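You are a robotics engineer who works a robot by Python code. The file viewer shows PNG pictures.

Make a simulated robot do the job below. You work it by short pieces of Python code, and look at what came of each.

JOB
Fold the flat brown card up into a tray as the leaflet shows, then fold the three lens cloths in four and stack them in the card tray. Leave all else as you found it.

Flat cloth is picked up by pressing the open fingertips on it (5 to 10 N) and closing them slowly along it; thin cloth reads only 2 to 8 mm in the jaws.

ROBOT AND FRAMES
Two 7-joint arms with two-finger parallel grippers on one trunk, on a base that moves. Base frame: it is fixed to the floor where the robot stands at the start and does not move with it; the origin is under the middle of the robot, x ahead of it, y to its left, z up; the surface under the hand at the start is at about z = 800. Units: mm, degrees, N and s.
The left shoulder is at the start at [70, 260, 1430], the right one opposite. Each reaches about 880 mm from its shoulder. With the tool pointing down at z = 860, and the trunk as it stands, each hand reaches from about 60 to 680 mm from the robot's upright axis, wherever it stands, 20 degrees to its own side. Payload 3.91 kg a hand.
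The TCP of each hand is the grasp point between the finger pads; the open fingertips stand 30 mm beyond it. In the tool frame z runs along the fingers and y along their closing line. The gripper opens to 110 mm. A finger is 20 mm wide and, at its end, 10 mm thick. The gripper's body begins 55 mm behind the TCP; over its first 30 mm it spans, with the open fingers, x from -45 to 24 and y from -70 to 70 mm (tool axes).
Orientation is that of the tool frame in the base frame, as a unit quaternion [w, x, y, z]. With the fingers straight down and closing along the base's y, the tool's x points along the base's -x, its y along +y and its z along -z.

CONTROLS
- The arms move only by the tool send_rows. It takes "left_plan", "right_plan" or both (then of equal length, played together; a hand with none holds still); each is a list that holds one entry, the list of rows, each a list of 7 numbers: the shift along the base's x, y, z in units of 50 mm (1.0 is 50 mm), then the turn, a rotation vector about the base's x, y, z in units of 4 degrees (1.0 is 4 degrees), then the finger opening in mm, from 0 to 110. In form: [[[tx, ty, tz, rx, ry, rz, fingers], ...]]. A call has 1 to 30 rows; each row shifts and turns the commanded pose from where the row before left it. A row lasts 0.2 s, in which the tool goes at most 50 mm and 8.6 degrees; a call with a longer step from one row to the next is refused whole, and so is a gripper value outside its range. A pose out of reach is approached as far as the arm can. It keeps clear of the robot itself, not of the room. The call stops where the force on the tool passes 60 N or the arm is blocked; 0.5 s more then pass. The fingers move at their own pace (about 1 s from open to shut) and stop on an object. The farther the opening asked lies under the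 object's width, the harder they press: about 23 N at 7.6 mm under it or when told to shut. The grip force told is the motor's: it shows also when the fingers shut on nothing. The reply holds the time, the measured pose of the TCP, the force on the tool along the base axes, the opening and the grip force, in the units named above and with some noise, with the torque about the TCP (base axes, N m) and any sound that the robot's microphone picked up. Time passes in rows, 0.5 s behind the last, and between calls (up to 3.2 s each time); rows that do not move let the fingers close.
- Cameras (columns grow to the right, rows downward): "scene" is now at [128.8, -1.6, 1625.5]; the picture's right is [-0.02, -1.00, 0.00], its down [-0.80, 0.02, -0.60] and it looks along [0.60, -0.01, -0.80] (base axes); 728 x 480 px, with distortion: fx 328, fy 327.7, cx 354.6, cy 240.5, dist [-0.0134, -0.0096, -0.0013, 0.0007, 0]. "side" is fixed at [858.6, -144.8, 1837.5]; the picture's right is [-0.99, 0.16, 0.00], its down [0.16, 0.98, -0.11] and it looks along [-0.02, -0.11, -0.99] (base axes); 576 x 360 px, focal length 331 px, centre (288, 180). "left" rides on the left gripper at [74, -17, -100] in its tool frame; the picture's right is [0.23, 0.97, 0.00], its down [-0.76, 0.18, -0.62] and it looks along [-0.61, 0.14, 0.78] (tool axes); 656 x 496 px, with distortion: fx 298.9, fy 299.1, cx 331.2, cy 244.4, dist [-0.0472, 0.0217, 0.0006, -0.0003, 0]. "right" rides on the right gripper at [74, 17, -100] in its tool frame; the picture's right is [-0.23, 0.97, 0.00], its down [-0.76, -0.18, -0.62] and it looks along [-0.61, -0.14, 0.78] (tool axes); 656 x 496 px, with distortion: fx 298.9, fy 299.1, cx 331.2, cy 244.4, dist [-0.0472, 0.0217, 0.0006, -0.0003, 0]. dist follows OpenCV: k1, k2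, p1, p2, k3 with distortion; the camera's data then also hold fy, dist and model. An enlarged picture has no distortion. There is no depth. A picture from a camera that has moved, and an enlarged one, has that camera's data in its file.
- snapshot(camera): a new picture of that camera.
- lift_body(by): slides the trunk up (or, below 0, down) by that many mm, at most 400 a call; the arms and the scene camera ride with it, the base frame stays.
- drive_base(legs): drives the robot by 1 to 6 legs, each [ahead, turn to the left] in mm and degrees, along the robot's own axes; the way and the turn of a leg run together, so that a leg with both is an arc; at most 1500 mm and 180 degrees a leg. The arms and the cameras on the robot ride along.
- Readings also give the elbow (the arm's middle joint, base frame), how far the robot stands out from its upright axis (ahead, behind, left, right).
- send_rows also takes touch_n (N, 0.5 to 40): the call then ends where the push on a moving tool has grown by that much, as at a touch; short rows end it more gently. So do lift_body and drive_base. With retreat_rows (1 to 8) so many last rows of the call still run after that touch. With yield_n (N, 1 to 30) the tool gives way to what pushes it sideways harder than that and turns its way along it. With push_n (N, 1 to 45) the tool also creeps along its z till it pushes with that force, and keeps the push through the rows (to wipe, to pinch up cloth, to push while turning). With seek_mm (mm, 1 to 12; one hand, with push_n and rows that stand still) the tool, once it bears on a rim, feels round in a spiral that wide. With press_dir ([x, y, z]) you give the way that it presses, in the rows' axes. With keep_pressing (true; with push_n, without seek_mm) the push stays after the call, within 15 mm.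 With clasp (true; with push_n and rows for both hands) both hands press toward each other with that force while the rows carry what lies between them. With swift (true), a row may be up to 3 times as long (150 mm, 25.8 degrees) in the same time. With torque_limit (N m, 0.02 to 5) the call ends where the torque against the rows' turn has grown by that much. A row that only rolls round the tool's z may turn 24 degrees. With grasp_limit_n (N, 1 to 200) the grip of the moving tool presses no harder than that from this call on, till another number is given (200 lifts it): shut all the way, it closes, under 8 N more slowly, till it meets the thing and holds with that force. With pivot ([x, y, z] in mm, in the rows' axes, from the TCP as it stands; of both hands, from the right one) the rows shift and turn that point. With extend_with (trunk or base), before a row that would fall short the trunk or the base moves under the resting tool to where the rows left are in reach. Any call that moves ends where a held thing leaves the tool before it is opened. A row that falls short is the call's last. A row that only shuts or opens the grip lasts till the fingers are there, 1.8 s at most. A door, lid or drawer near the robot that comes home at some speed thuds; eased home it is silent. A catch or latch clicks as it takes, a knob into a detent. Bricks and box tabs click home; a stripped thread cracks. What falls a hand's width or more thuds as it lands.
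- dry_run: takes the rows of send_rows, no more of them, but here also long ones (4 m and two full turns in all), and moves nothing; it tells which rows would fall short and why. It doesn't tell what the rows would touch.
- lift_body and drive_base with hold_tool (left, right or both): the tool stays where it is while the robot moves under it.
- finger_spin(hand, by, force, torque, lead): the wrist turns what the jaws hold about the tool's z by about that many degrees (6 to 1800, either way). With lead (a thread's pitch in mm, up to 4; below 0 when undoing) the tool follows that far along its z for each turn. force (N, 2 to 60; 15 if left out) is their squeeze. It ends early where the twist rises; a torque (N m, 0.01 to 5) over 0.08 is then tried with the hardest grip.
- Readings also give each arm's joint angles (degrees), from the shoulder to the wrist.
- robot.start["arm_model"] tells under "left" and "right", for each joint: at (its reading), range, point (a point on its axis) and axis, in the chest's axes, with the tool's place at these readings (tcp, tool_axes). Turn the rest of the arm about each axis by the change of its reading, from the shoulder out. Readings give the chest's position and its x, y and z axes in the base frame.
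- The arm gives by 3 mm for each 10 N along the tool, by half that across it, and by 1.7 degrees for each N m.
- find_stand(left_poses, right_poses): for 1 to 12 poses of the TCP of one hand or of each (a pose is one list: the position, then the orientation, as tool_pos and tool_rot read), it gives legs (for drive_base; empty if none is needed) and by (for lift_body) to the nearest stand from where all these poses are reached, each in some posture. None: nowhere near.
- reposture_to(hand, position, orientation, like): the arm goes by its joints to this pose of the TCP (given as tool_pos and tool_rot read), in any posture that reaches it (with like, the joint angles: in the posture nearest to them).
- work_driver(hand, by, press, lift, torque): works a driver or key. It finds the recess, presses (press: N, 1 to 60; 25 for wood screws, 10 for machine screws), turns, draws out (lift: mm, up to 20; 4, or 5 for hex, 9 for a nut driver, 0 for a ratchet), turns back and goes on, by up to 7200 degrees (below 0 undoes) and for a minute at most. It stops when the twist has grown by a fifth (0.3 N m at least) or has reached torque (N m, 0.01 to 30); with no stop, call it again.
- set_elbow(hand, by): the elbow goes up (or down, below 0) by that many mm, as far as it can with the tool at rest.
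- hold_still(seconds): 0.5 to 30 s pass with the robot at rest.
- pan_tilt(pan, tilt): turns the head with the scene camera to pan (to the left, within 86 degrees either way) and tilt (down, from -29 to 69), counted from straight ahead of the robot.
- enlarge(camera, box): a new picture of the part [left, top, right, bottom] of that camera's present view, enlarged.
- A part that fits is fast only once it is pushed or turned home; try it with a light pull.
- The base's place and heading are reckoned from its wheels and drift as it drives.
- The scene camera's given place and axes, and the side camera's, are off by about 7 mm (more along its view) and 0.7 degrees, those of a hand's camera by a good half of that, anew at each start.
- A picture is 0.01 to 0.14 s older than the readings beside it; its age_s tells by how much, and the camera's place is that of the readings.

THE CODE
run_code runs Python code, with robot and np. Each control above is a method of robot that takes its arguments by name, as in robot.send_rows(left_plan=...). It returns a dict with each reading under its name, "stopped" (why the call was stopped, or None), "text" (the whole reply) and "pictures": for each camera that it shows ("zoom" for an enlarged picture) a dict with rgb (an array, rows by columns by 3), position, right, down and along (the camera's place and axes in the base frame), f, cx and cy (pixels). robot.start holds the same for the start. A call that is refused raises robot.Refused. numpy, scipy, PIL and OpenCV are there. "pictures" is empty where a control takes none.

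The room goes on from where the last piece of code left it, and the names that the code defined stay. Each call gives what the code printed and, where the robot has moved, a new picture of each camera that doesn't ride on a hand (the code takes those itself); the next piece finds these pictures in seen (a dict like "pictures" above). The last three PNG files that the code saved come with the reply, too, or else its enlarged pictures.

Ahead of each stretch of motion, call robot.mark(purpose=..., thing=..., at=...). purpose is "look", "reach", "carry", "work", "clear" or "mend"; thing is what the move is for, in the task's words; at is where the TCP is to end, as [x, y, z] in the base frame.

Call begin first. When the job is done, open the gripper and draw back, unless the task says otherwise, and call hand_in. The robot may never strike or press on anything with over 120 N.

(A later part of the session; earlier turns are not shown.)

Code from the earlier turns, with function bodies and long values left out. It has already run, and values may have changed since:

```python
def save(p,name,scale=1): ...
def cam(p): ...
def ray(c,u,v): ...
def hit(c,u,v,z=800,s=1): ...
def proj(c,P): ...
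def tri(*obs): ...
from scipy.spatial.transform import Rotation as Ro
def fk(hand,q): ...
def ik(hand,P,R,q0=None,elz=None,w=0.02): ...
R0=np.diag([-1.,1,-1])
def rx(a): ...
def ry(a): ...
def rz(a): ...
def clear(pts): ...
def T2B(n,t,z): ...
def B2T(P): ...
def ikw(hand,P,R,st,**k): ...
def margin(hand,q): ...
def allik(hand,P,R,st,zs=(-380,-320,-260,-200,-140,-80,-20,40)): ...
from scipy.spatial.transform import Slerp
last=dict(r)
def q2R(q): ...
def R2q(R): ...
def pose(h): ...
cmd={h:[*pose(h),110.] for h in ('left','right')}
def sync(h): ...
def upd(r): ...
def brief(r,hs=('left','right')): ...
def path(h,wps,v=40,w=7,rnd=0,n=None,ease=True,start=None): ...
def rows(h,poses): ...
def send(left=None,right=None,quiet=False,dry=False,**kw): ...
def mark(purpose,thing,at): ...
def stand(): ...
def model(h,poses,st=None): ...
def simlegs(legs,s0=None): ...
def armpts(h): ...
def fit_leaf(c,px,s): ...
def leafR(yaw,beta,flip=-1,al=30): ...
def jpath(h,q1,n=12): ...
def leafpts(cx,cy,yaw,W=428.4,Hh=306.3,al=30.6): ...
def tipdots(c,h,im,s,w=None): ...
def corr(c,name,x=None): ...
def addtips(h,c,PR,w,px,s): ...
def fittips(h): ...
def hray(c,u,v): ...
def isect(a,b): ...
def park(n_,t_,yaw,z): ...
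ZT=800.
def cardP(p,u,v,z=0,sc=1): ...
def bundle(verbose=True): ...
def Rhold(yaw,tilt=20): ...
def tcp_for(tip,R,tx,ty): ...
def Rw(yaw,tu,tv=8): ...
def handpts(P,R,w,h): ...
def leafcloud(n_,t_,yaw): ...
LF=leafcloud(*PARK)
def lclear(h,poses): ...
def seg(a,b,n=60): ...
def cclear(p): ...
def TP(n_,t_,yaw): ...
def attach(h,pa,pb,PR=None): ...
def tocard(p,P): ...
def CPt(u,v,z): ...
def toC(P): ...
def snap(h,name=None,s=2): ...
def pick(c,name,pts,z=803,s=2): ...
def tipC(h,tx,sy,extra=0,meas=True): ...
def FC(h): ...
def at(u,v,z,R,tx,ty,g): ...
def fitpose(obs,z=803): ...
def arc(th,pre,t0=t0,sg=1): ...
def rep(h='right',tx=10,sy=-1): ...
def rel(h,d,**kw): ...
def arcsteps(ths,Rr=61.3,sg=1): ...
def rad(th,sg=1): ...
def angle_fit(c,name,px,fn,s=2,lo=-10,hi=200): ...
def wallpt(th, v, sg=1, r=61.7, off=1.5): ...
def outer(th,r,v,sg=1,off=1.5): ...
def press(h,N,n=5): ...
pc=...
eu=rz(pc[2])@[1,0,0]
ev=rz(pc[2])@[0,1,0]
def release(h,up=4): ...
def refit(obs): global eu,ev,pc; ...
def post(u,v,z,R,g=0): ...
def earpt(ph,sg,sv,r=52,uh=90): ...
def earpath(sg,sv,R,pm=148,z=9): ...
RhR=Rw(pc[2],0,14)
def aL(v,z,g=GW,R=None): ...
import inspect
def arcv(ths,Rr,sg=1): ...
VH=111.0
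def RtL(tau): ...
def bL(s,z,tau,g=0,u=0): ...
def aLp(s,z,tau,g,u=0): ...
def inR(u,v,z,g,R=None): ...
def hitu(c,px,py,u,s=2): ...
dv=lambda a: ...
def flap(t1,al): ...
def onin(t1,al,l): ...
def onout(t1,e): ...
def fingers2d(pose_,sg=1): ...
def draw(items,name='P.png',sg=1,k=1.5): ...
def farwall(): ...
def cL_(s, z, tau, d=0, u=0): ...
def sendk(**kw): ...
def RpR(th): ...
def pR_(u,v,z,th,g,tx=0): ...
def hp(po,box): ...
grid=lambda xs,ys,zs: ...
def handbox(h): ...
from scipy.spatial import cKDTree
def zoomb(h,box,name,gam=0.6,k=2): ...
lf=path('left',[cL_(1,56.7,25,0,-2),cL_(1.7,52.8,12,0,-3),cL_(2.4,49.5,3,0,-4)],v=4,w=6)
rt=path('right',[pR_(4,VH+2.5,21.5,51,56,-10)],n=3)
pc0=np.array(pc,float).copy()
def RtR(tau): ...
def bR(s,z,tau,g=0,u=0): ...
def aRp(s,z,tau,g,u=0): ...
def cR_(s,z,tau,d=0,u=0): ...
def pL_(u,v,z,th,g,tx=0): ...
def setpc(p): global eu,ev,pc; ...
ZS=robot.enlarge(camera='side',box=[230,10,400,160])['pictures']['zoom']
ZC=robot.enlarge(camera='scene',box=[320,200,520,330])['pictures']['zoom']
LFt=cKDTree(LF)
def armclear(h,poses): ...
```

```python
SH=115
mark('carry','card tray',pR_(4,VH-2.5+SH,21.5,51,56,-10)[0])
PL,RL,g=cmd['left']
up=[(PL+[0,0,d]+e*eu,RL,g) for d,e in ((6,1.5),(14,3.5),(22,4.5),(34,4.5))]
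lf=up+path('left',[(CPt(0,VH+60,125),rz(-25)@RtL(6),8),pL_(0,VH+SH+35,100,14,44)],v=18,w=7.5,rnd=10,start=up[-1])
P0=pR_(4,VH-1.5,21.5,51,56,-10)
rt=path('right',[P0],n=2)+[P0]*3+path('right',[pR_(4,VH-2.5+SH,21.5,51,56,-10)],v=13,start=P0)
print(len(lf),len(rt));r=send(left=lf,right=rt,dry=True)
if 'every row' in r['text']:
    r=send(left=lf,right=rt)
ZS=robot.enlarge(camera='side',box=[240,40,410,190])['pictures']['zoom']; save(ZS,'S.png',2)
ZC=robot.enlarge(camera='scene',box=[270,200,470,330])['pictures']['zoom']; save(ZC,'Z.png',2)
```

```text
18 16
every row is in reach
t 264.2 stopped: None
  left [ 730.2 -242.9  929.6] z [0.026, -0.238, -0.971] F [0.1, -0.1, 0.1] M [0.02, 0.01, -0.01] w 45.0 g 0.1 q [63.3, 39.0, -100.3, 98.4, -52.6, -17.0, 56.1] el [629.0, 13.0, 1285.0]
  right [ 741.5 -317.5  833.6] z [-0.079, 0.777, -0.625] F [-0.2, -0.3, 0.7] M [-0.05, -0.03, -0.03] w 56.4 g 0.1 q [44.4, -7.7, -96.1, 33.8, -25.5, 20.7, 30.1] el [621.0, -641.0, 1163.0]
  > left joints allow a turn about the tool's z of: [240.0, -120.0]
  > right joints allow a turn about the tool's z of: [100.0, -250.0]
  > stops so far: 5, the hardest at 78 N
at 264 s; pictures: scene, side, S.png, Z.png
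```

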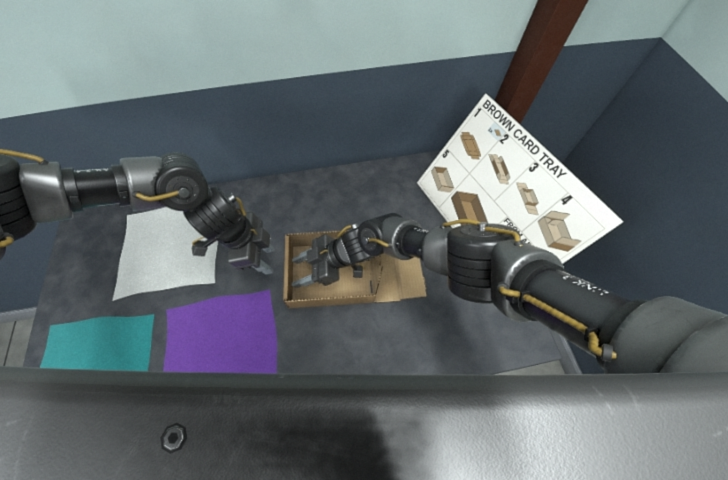

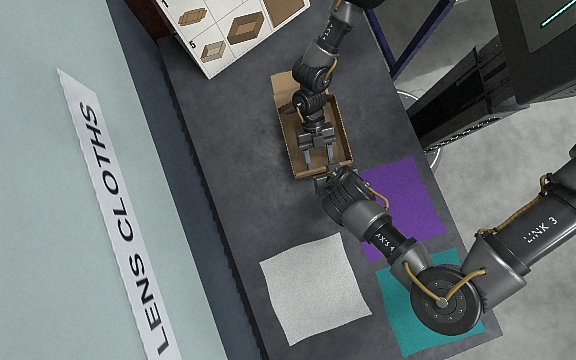

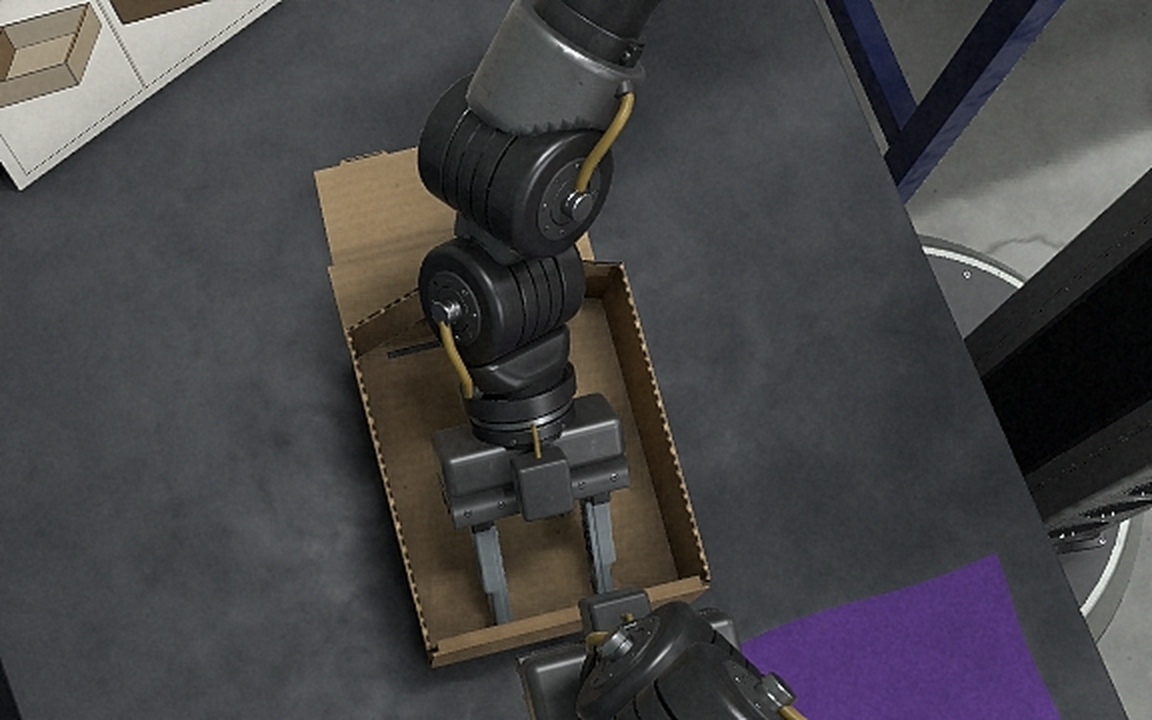

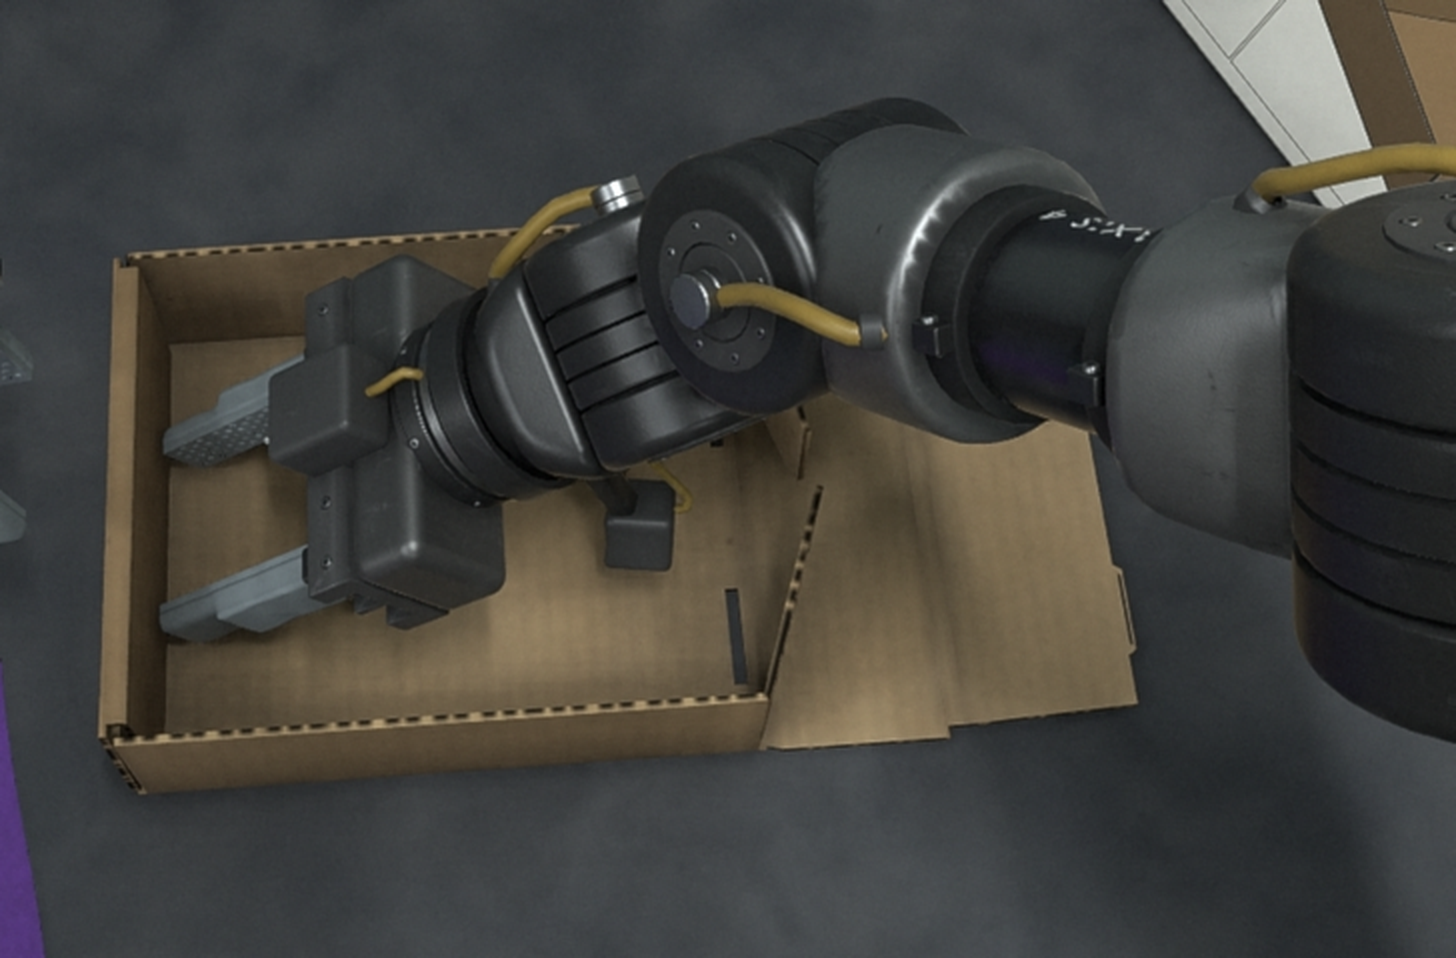

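```python
refit([(ZC,'scene',2,{(-27.7,-101.1):(732,590),(-63.2,-101.1):(741,684),(-84,-237.5):(1137,704),(-86.5,109,0):(143,794)}),
       (ZS,'side',2,{(63.2,-101.1):(389,355),(84,-237.5):(314,172),(86.5,109,0):(434,667)})])
print('right edge',tipC('right',-10,0))
print(pick(ZC,'scene',[(1137,704),(948,738),(1112,567)]),pick(ZS,'side',[(314,172),(329,267)]))
```

```text
pose [745.39, -387.82, 5.82] res [0.5, -0.3, 0.1, -0.7, -3.1, -1.0, -0.6, 1.4, -0.1, 0.2, 2.9, 0.3, 0.3, 0.1]
right edge [  3.32 100.02  22.66]
[array([ -80.87, -236.86,    3.  ]), array([ -88.04, -169.67,    3.  ]), array([ -29.7 , -237.08,    3.  ])] [array([  81.13, -237.46,    3.  ]), array([  87.4 , -170.23,    3.  ])]
at 264 s; pictures: none, as the robot has not moved
```

```python
VH=109.0
RhR=rz(pc[2]-pc0[2])@RhR
mark('reach','right end flap of the card',aRp(135,2,4.5,66)[0])
Rmid=Slerp([0,1],Ro.from_matrix([RpR(14),RtR(4.5)]))(0.45).as_matrix()
wpR=[pR_(3,66,27,40,56,-10),pR_(2,34,27,28,56),pR_(1,-12,70,18,58),(CPt(0,-85,120),Rmid,62),aRp(100,82,4.5,66),aRp(135,40,4.5,66),aRp(135,7,4.5,66)]
rt=path('right',wpR,v=32,w=7.5,rnd=8)
lf0=path('left',[pL_(0,60,88,14,44),pL_(0,40,60,14,44),pL_(0,40,6,14,44)],v=26,rnd=10)
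lf=[tuple(cmd['left'])]*(len(rt)-len(lf0)-3)+lf0
print(len(rt),len(lf),min(lclear('right',rt)))
print('hands apart',min(cKDTree(hp(a,handbox('left'))).query(hp(b,handbox('right')))[0].min() for a,b in zip(lf,rt)).round())
r=send(left=lf,right=rt,dry=True)
if 'every row' in r['text']:
    r=send(left=lf,right=rt)
    print('A',tipC('right',0,-1),'holder',tipC('left',10,0))
    pR=snap('right','R.png')
```

```text
22 19 109
hands apart 96.0
every row is in reach
t 269.1 stopped: None
  left [ 740.9 -339.9  835.7] z [0.026, -0.238, -0.971] F [0.2, -0.4, -0.2] M [0.06, 0.01, -0.01] w 45.0 g 0.1 q [55.1, 20.9, -102.9, 76.6, -44.6, -17.5, 51.9] el [649.0, -95.0, 1217.0]
  right [ 767.8 -600.9  839.9] z [-0.002, 0.08, -0.997] F [-0.3, -0.3, 0.9] M [0.04, -0.06, -0.01] w 65.4 g 0.1 q [50.3, 17.9, -86.4, 67.9, -61.5, -26.9, 125.7] el [654.0, -808.0, 1197.0]
  > left joints allow a turn about the tool's z of: [250.0, -230.0]
  > right joints allow a turn about the tool's z of: [190.0, -330.0]
  > stops so far: 5, the hardest at 78 N
A [   0.75 -244.46    7.39] holder [ 0.46 50.66  4.18]
at 269 s; pictures: scene, side, R.png
```

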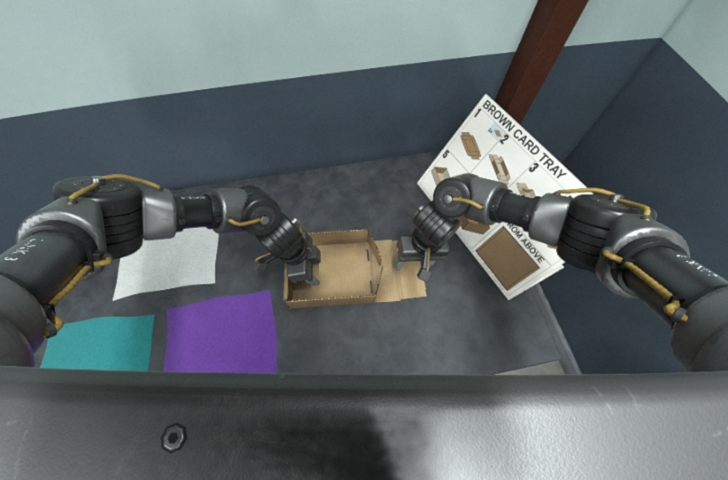

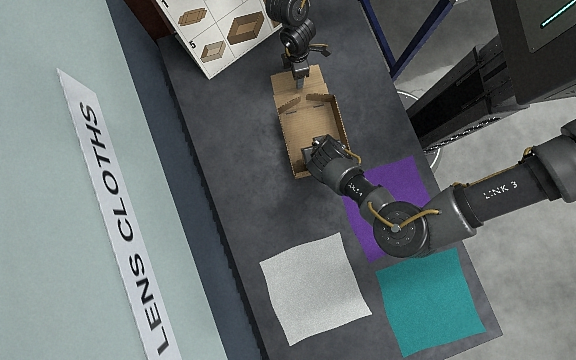

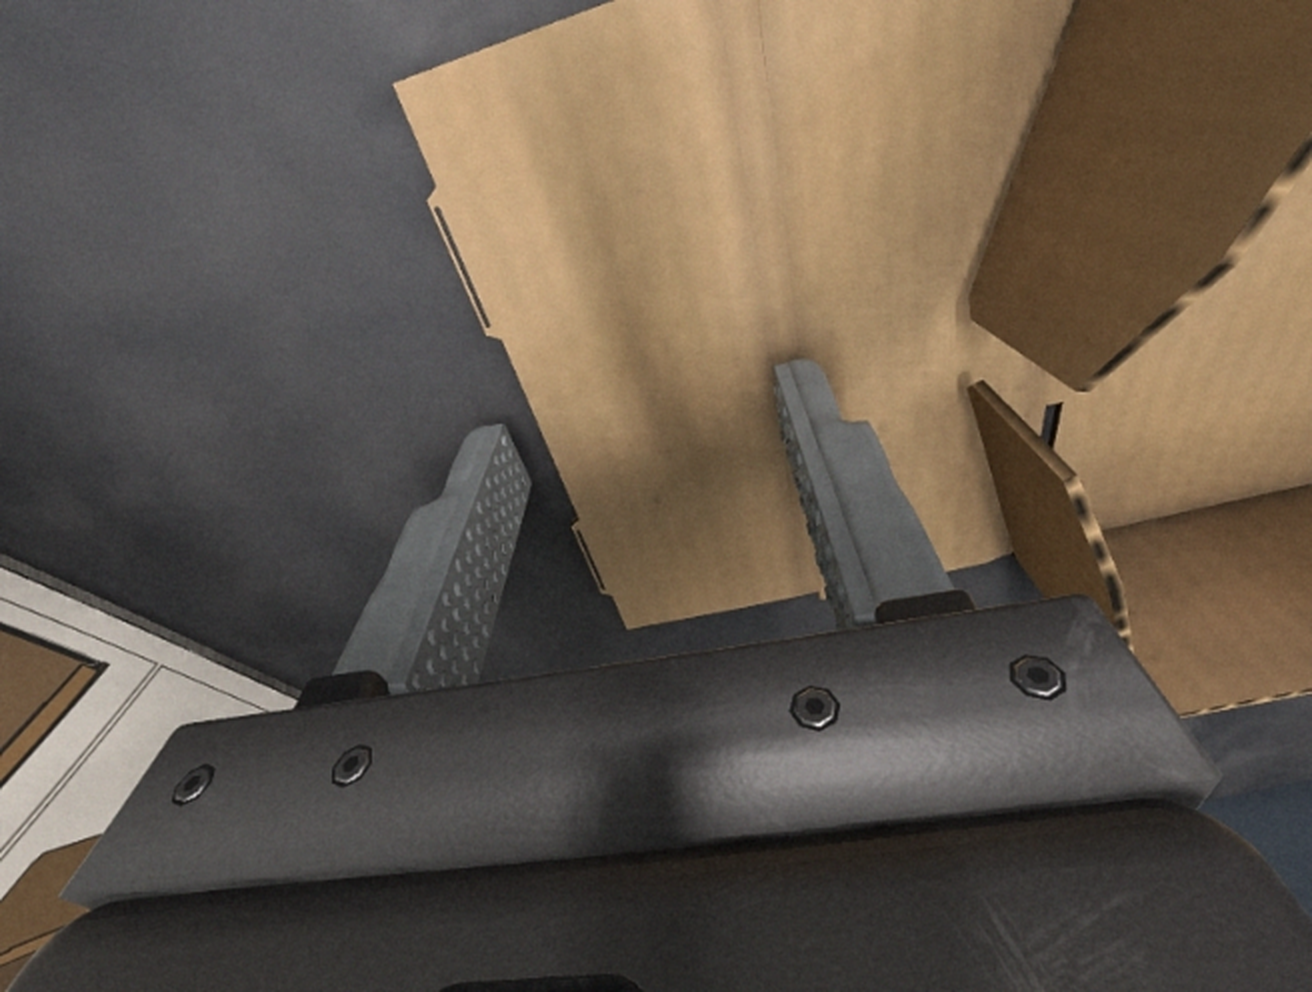

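```python
print(pick(pR,'right',[(394,84),(503,341),(578,518),(627,629)],z=ZT+2.5))
mark('work','floor of the card tray',pL_(0,40,3,14,44)[0])
press('left',38,6)
mark('work','right end wall of the card',aRp(128,1,4.5,66)[0])
r=send(right=path('right',[aRp(133,2,4.5,66),aRp(132,-1.2,4.5,66)],n=3),quiet=True);print('A',tipC('right',0,-1),FC('right'))
r=rel('right',[[0,0,0]]*5+[[0,0,0.6]]*3,push_n=14,press_dir=[*map(float,ev)])
print('A',tipC('right',0,-1),FC('right'),last['right_gripper_width'],r['stopped'],'holder',FC('left'))
pR=snap('right','R.png')
```

```text
[array([ -79.53, -238.08,    2.5 ]), array([ -27.47, -238.3 ,    2.5 ]), array([  28.9 , -238.71,    2.5 ]), array([  81.12, -238.59,    2.5 ])]
pressing left None [-2.54  4.68 38.6 ]
A [  -1.75 -241.03    1.49] [-0.23 -1.28  2.1 ]
A [  -1.61 -237.69    1.58] [  0.87 -13.16   0.5 ] 68.2 None holder [-2.65  6.5  37.2 ]
at 274 s; pictures: scene, side, R.png
```

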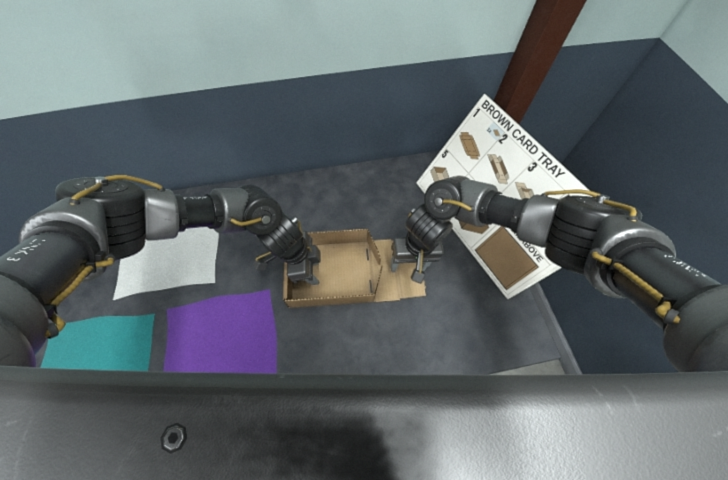

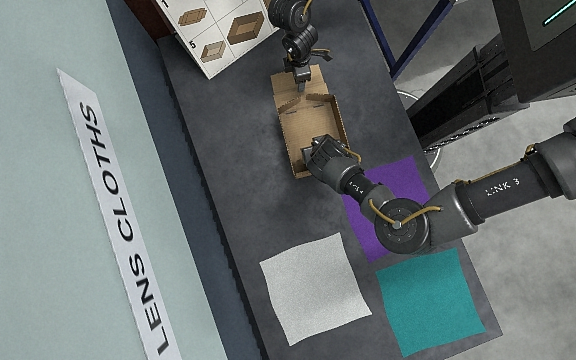

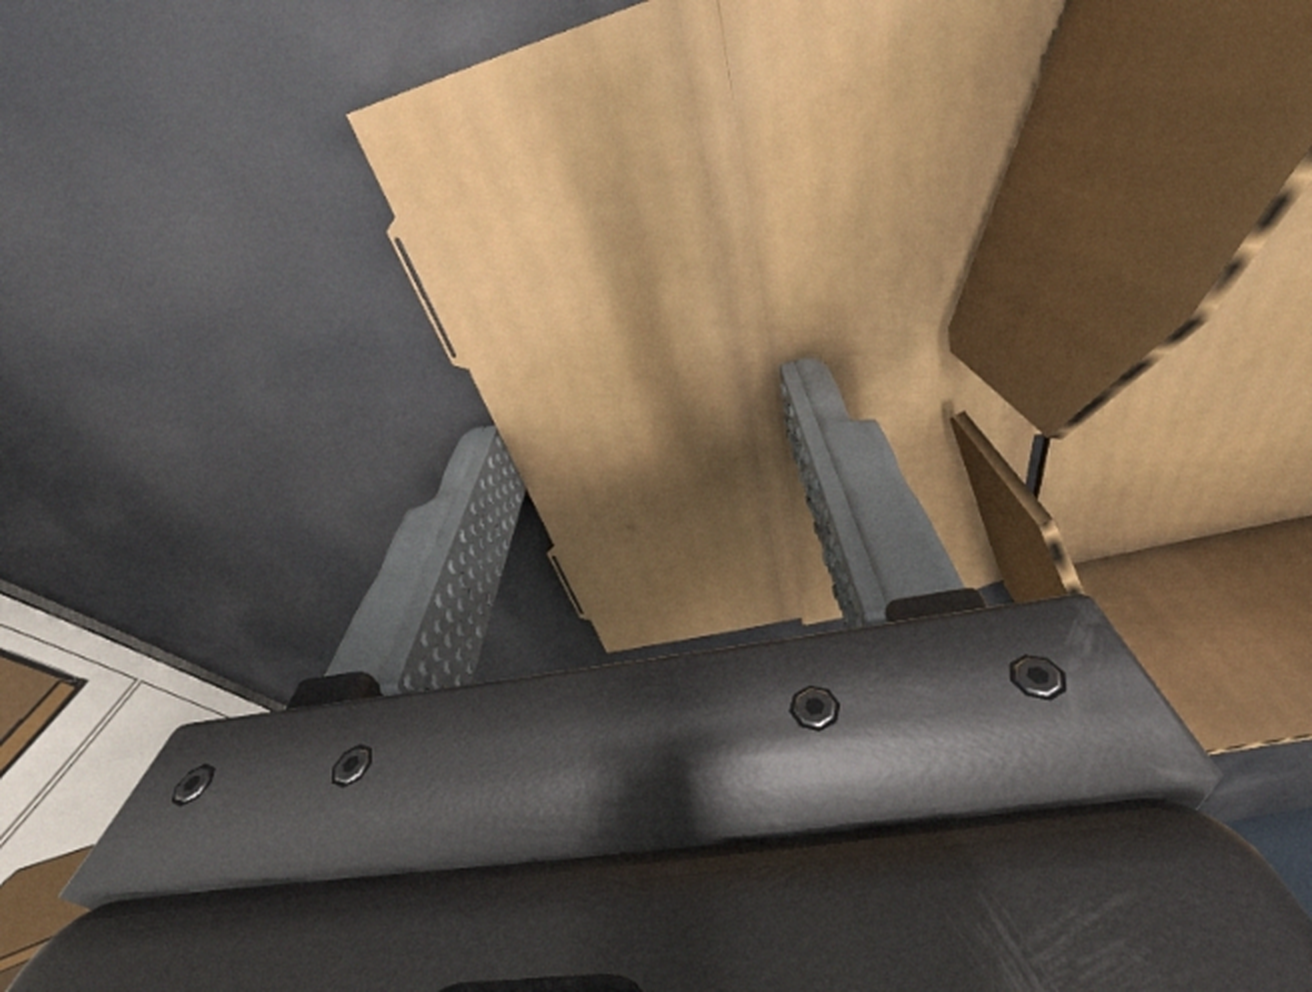

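```python
mark('work','right end wall of the card',CPt(0,-176,88))
st=arcv([1,2,5,10,16,22,28,34,40,46,51,54],58,-1)
st[0]=st[0]+[0,1.3,0]
r=rel('right',st)
print('A',tipC('right',0,-1),FC('right'),r['stopped'])
pR=snap('right','R.png')
if np.linalg.norm(FC('right'))>8 and not r['stopped']:
    cmd['right'][0]=cmd['right'][0]+5*ev
    mark('reach','right end wall of the card',bR(136,6,10)[0])
    wp=[aRp(113,60,4.5,66),bR(123,54,9,14),bR(137,40,10,0),bR(135,6,10,0)]
    r=send(right=path('right',wp,v=28,rnd=8)); sync('right'); cmd['right'][2]=0
    print('B back tip',tipC('right',0,1,10))
    pR=snap('right','R2.png')
```

```text
A [  -1.53 -211.08   52.96] [ -1.4  -11.72  13.  ] None
t 278.6 stopped: None
  right [ 774.2 -641.8  834.1] z [-0.019, 0.196, -0.98] F [-0.4, -0.4, 0.6] M [0.04, -0.06, 0.0] w 0.0 g 18.0 q [48.3, 24.2, -83.0, 66.6, -56.7, -18.8, 115.3] el [638.0, -849.0, 1196.0]
  > right joints allow a turn about the tool's z of: [180.0, -320.0]
  > stops so far: 5, the hardest at 78 N
B back tip [   2.86 -239.88    6.66]
at 279 s; pictures: scene, side, R.png, R2.png
```

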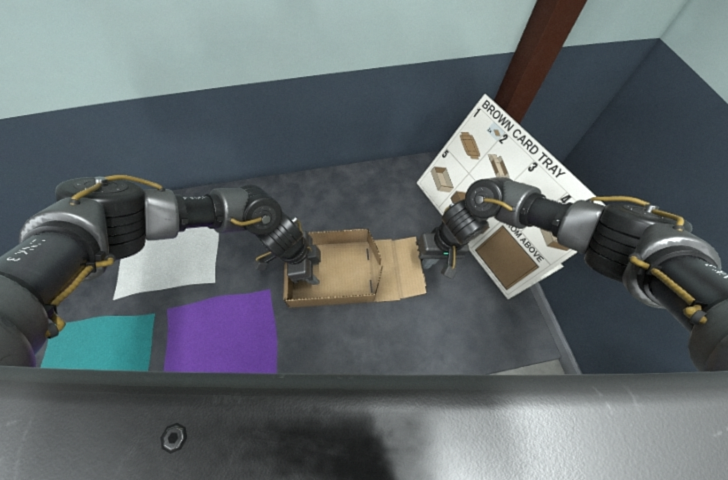

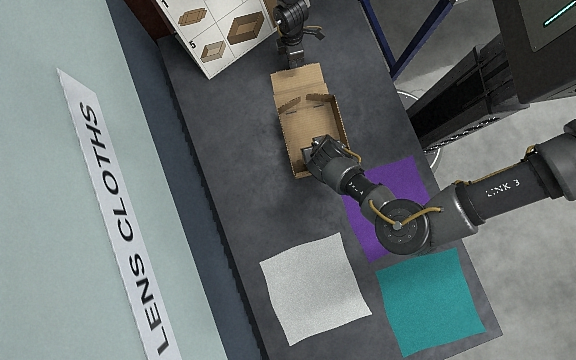

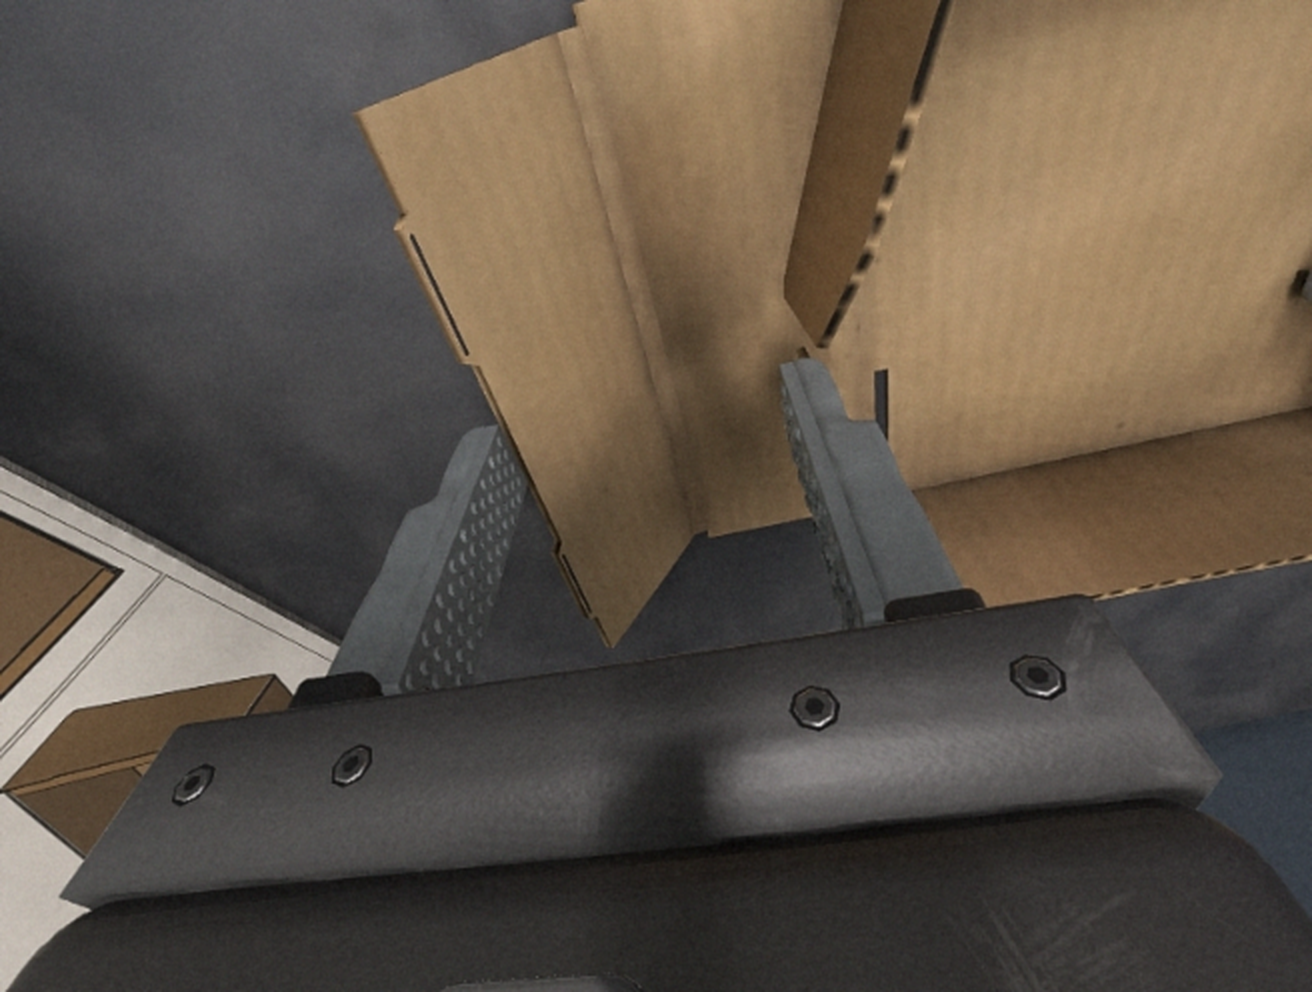

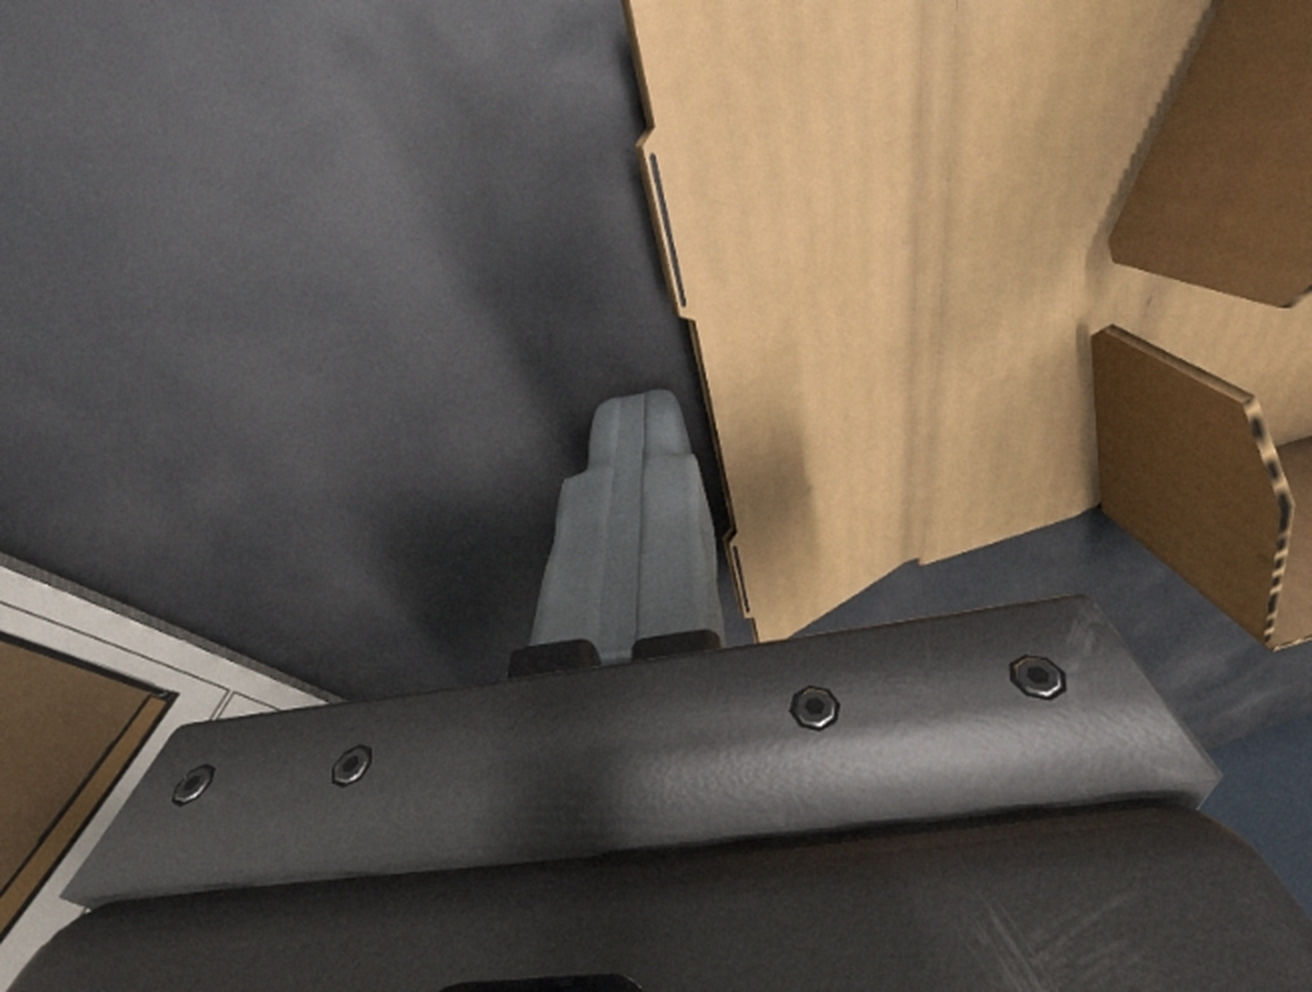

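```python
cR=corr(pR,'right')
def sR(p): return np.array([p[0],-p[1]-VH,p[2]])
for zz_ in (14,18,22,26): print(zz_,sR(toC(hit(cR,695,320,ZT+zz_,2))),sR(toC(hit(cR,654,126,ZT+zz_,2))))
ZC=zoomb('scene',[355,225,425,310],'Z.png',0.8);ZS=zoomb('side',[265,70,345,130],'S.png',0.8)
for zz_ in (5,8,11,14): print('far ear bottom tip',zz_,sR(toC(hit(cR,1096,336,ZT+zz_,2))),'near',sR(toC(hit(cR,1110,246,ZT+zz_,2))))
```

```text
14 [-24.77 124.55  14.  ] [-61.06 124.69  14.  ]
18 [-26.48 125.2   18.  ] [-61.53 125.34  18.  ]
22 [-28.18 125.86  22.  ] [-61.99 125.99  22.  ]
26 [-29.88 126.52  26.  ] [-62.46 126.64  26.  ]
far ear bottom tip 5 [15.63 16.91  5.  ] near [-8.99 18.91  5.  ]
far ear bottom tip 8 [13.48 19.93  8.  ] near [-10.56  21.88   8.  ]
far ear bottom tip 11 [11.33 22.95 11.  ] near [-12.12  24.85  11.  ]
far ear bottom tip 14 [ 9.19 25.96 14.  ] near [-13.68  27.81  14.  ]
at 279 s; pictures: Z.png, S.png
```

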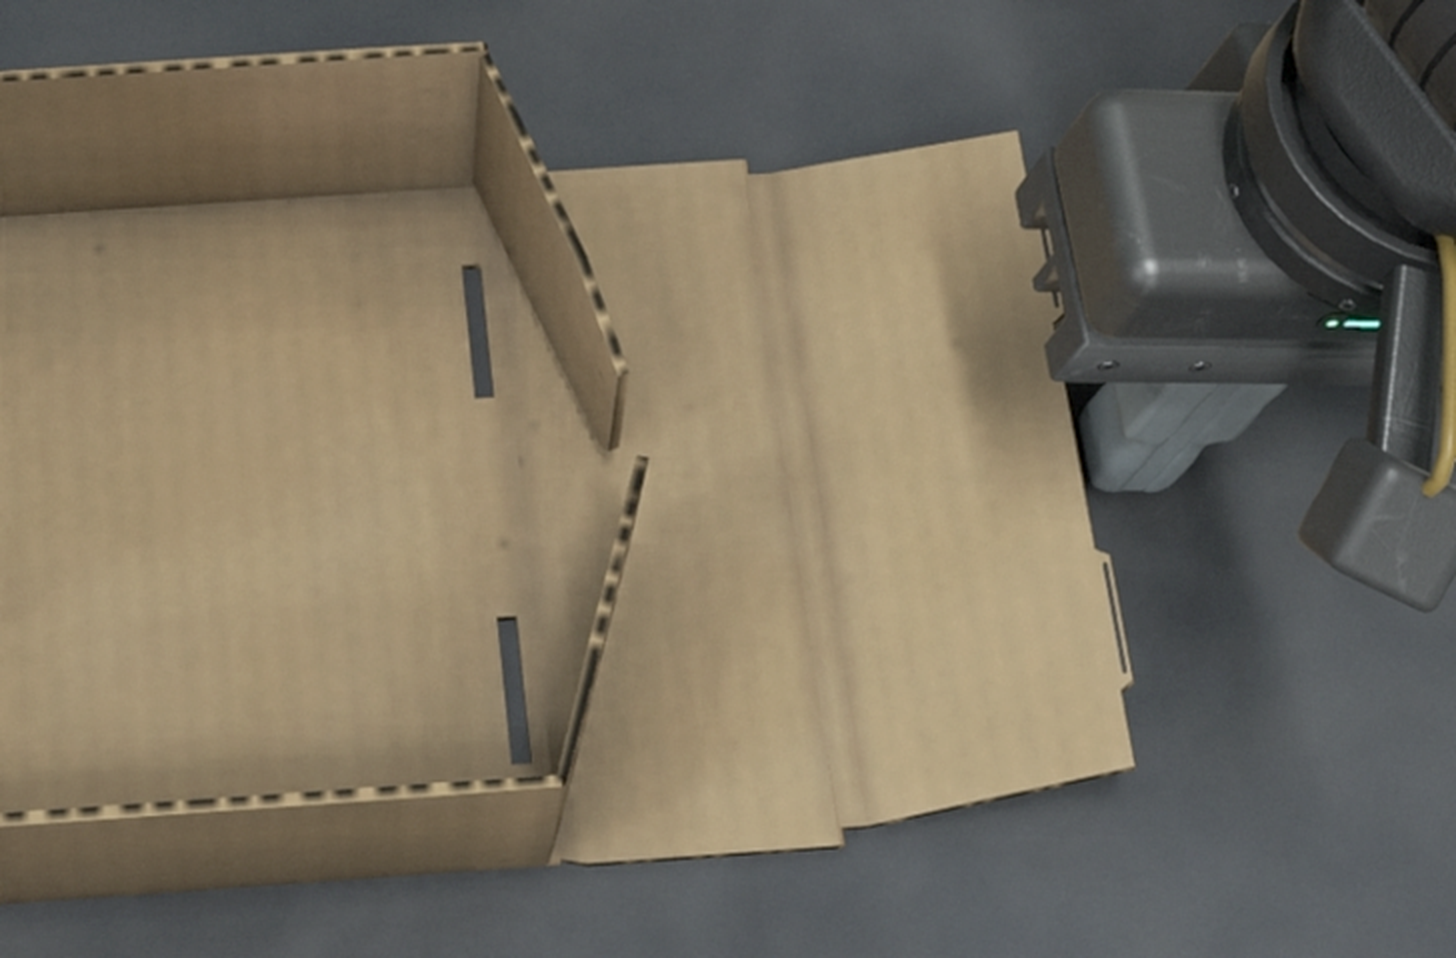

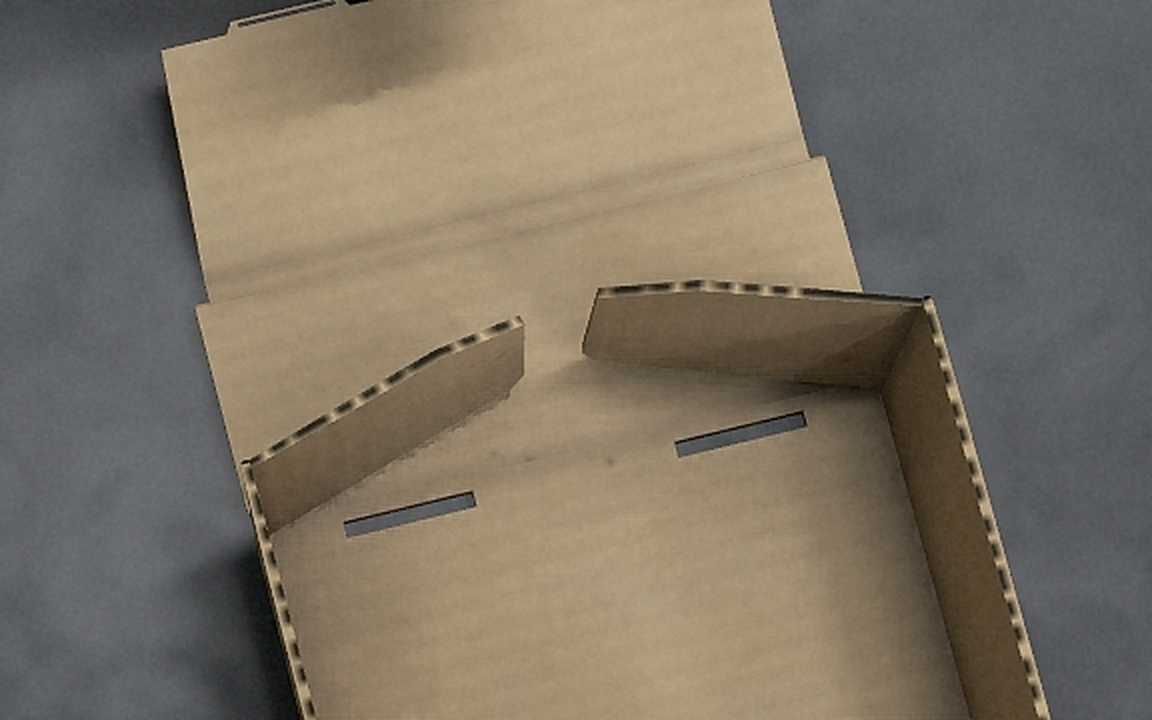

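```python
cs=corr(ZS,'side');cc=corr(ZC,'scene')
for nm,o in [('far bottom tip',[(cs,523,374,2),(cc,612,449,2),(cR,1108,328,2)]),('far top tip',[(cs,520,319,2),(cc,624,372,2),(cR,1250,400,2)]),('near bottom tip',[(cs,583,350,2),(cR,1114,261,2)]),('near top tip',[(cs,599,292,2),(cc,643,459,2),(cR,1290,306,2)]),('far top corner',[(cs,437,353,2),(cR,1287,505,2)]),('near wall top',[(cs,929,301,2),(cc,561,779,2)]),('far wall top',[(cs,246,464,2),(cc,486,46,2)])]:
    P,e=tri(*o);print(nm,sR(toC(P)),e)
```

```text
far bottom tip [ 9.17 19.59 11.03] [0.7, 0.2, 0.9]
far top tip [10.88 20.28 48.97] [0.3, 0.4, 0.2]
near bottom tip [-8.26 22.19 10.61] [0.5, 0.5]
near top tip [-10.55  22.07  49.56] [0.3, 0.7, 0.6]
far top corner [34.76 13.21 59.35] [0.2, 0.2]
near wall top [-88.73  -5.62  64.33] [0.1, 0.1]
far wall top [89.25 -4.43 63.61] [0.1, 0.1]
at 279 s; pictures: none, as the robot has not moved
```

```python
mark('work','right end wall of the card',aRp(58,10,62,53)[0])
wp=[bR(124,4.5,10),bR(115,20,10),bR(101,42,10),bR(82,64,11),bR(61,80,12)]
X1=[((22,74),20,26,48),((21,85),31,50,47),((20,99),46,53,46),((19,110),57,53,46),((19,116),62,53,46)]
wp2=[bR(*(onin(*st,l)+1.5*dv(st[0]+st[1]+90)*(tau<50)),tau,g) for st,tau,g,l in X1]
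pp=path('right',wp,v=11,rnd=4)+path('right',wp2,v=12,w=4.5,start=wp[-1])
print(len(pp),min(lclear('right',pp)),[f.min(0).round(1) for f in fingers2d(wp2[-1],-1)])
r=send(right=pp,dry=True)
if 'every row' in r['text']:
    r=send(right=pp)
    print('B',sR(tipC('right',0,1)),'A',sR(tipC('right',0,-1)),FC('right'),FC('left'))
    pR=snap('right','R.png');ZC=zoomb('scene',[355,225,425,310],'Z.png',0.8)
```

```text
25 64 [array([56.5,  0.5]), array([28.4, 54.2]), array([86.3,  8.9])]
every row is in reach
t 284.0 stopped: None
  right [ 763.3 -569.   846.5] z [-0.09, 0.879, -0.468] F [-1.3, -5.3, 4.8] M [-0.13, -0.03, -0.04] w 51.5 g 0.0 q [41.2, 18.7, -77.3, 38.7, -47.1, 40.0, 92.0] el [616.0, -815.0, 1159.0]
  > right joints allow a turn about the tool's z of: [100.0, -340.0]
  > stops so far: 5, the hardest at 78 N
B [-0.55 34.5  55.2 ] A [-0.64 58.62  9.7 ] [-1.83 -5.14  4.8 ] [-2.31  4.96 39.1 ]
at 284 s; pictures: scene, side, R.png, Z.png
```

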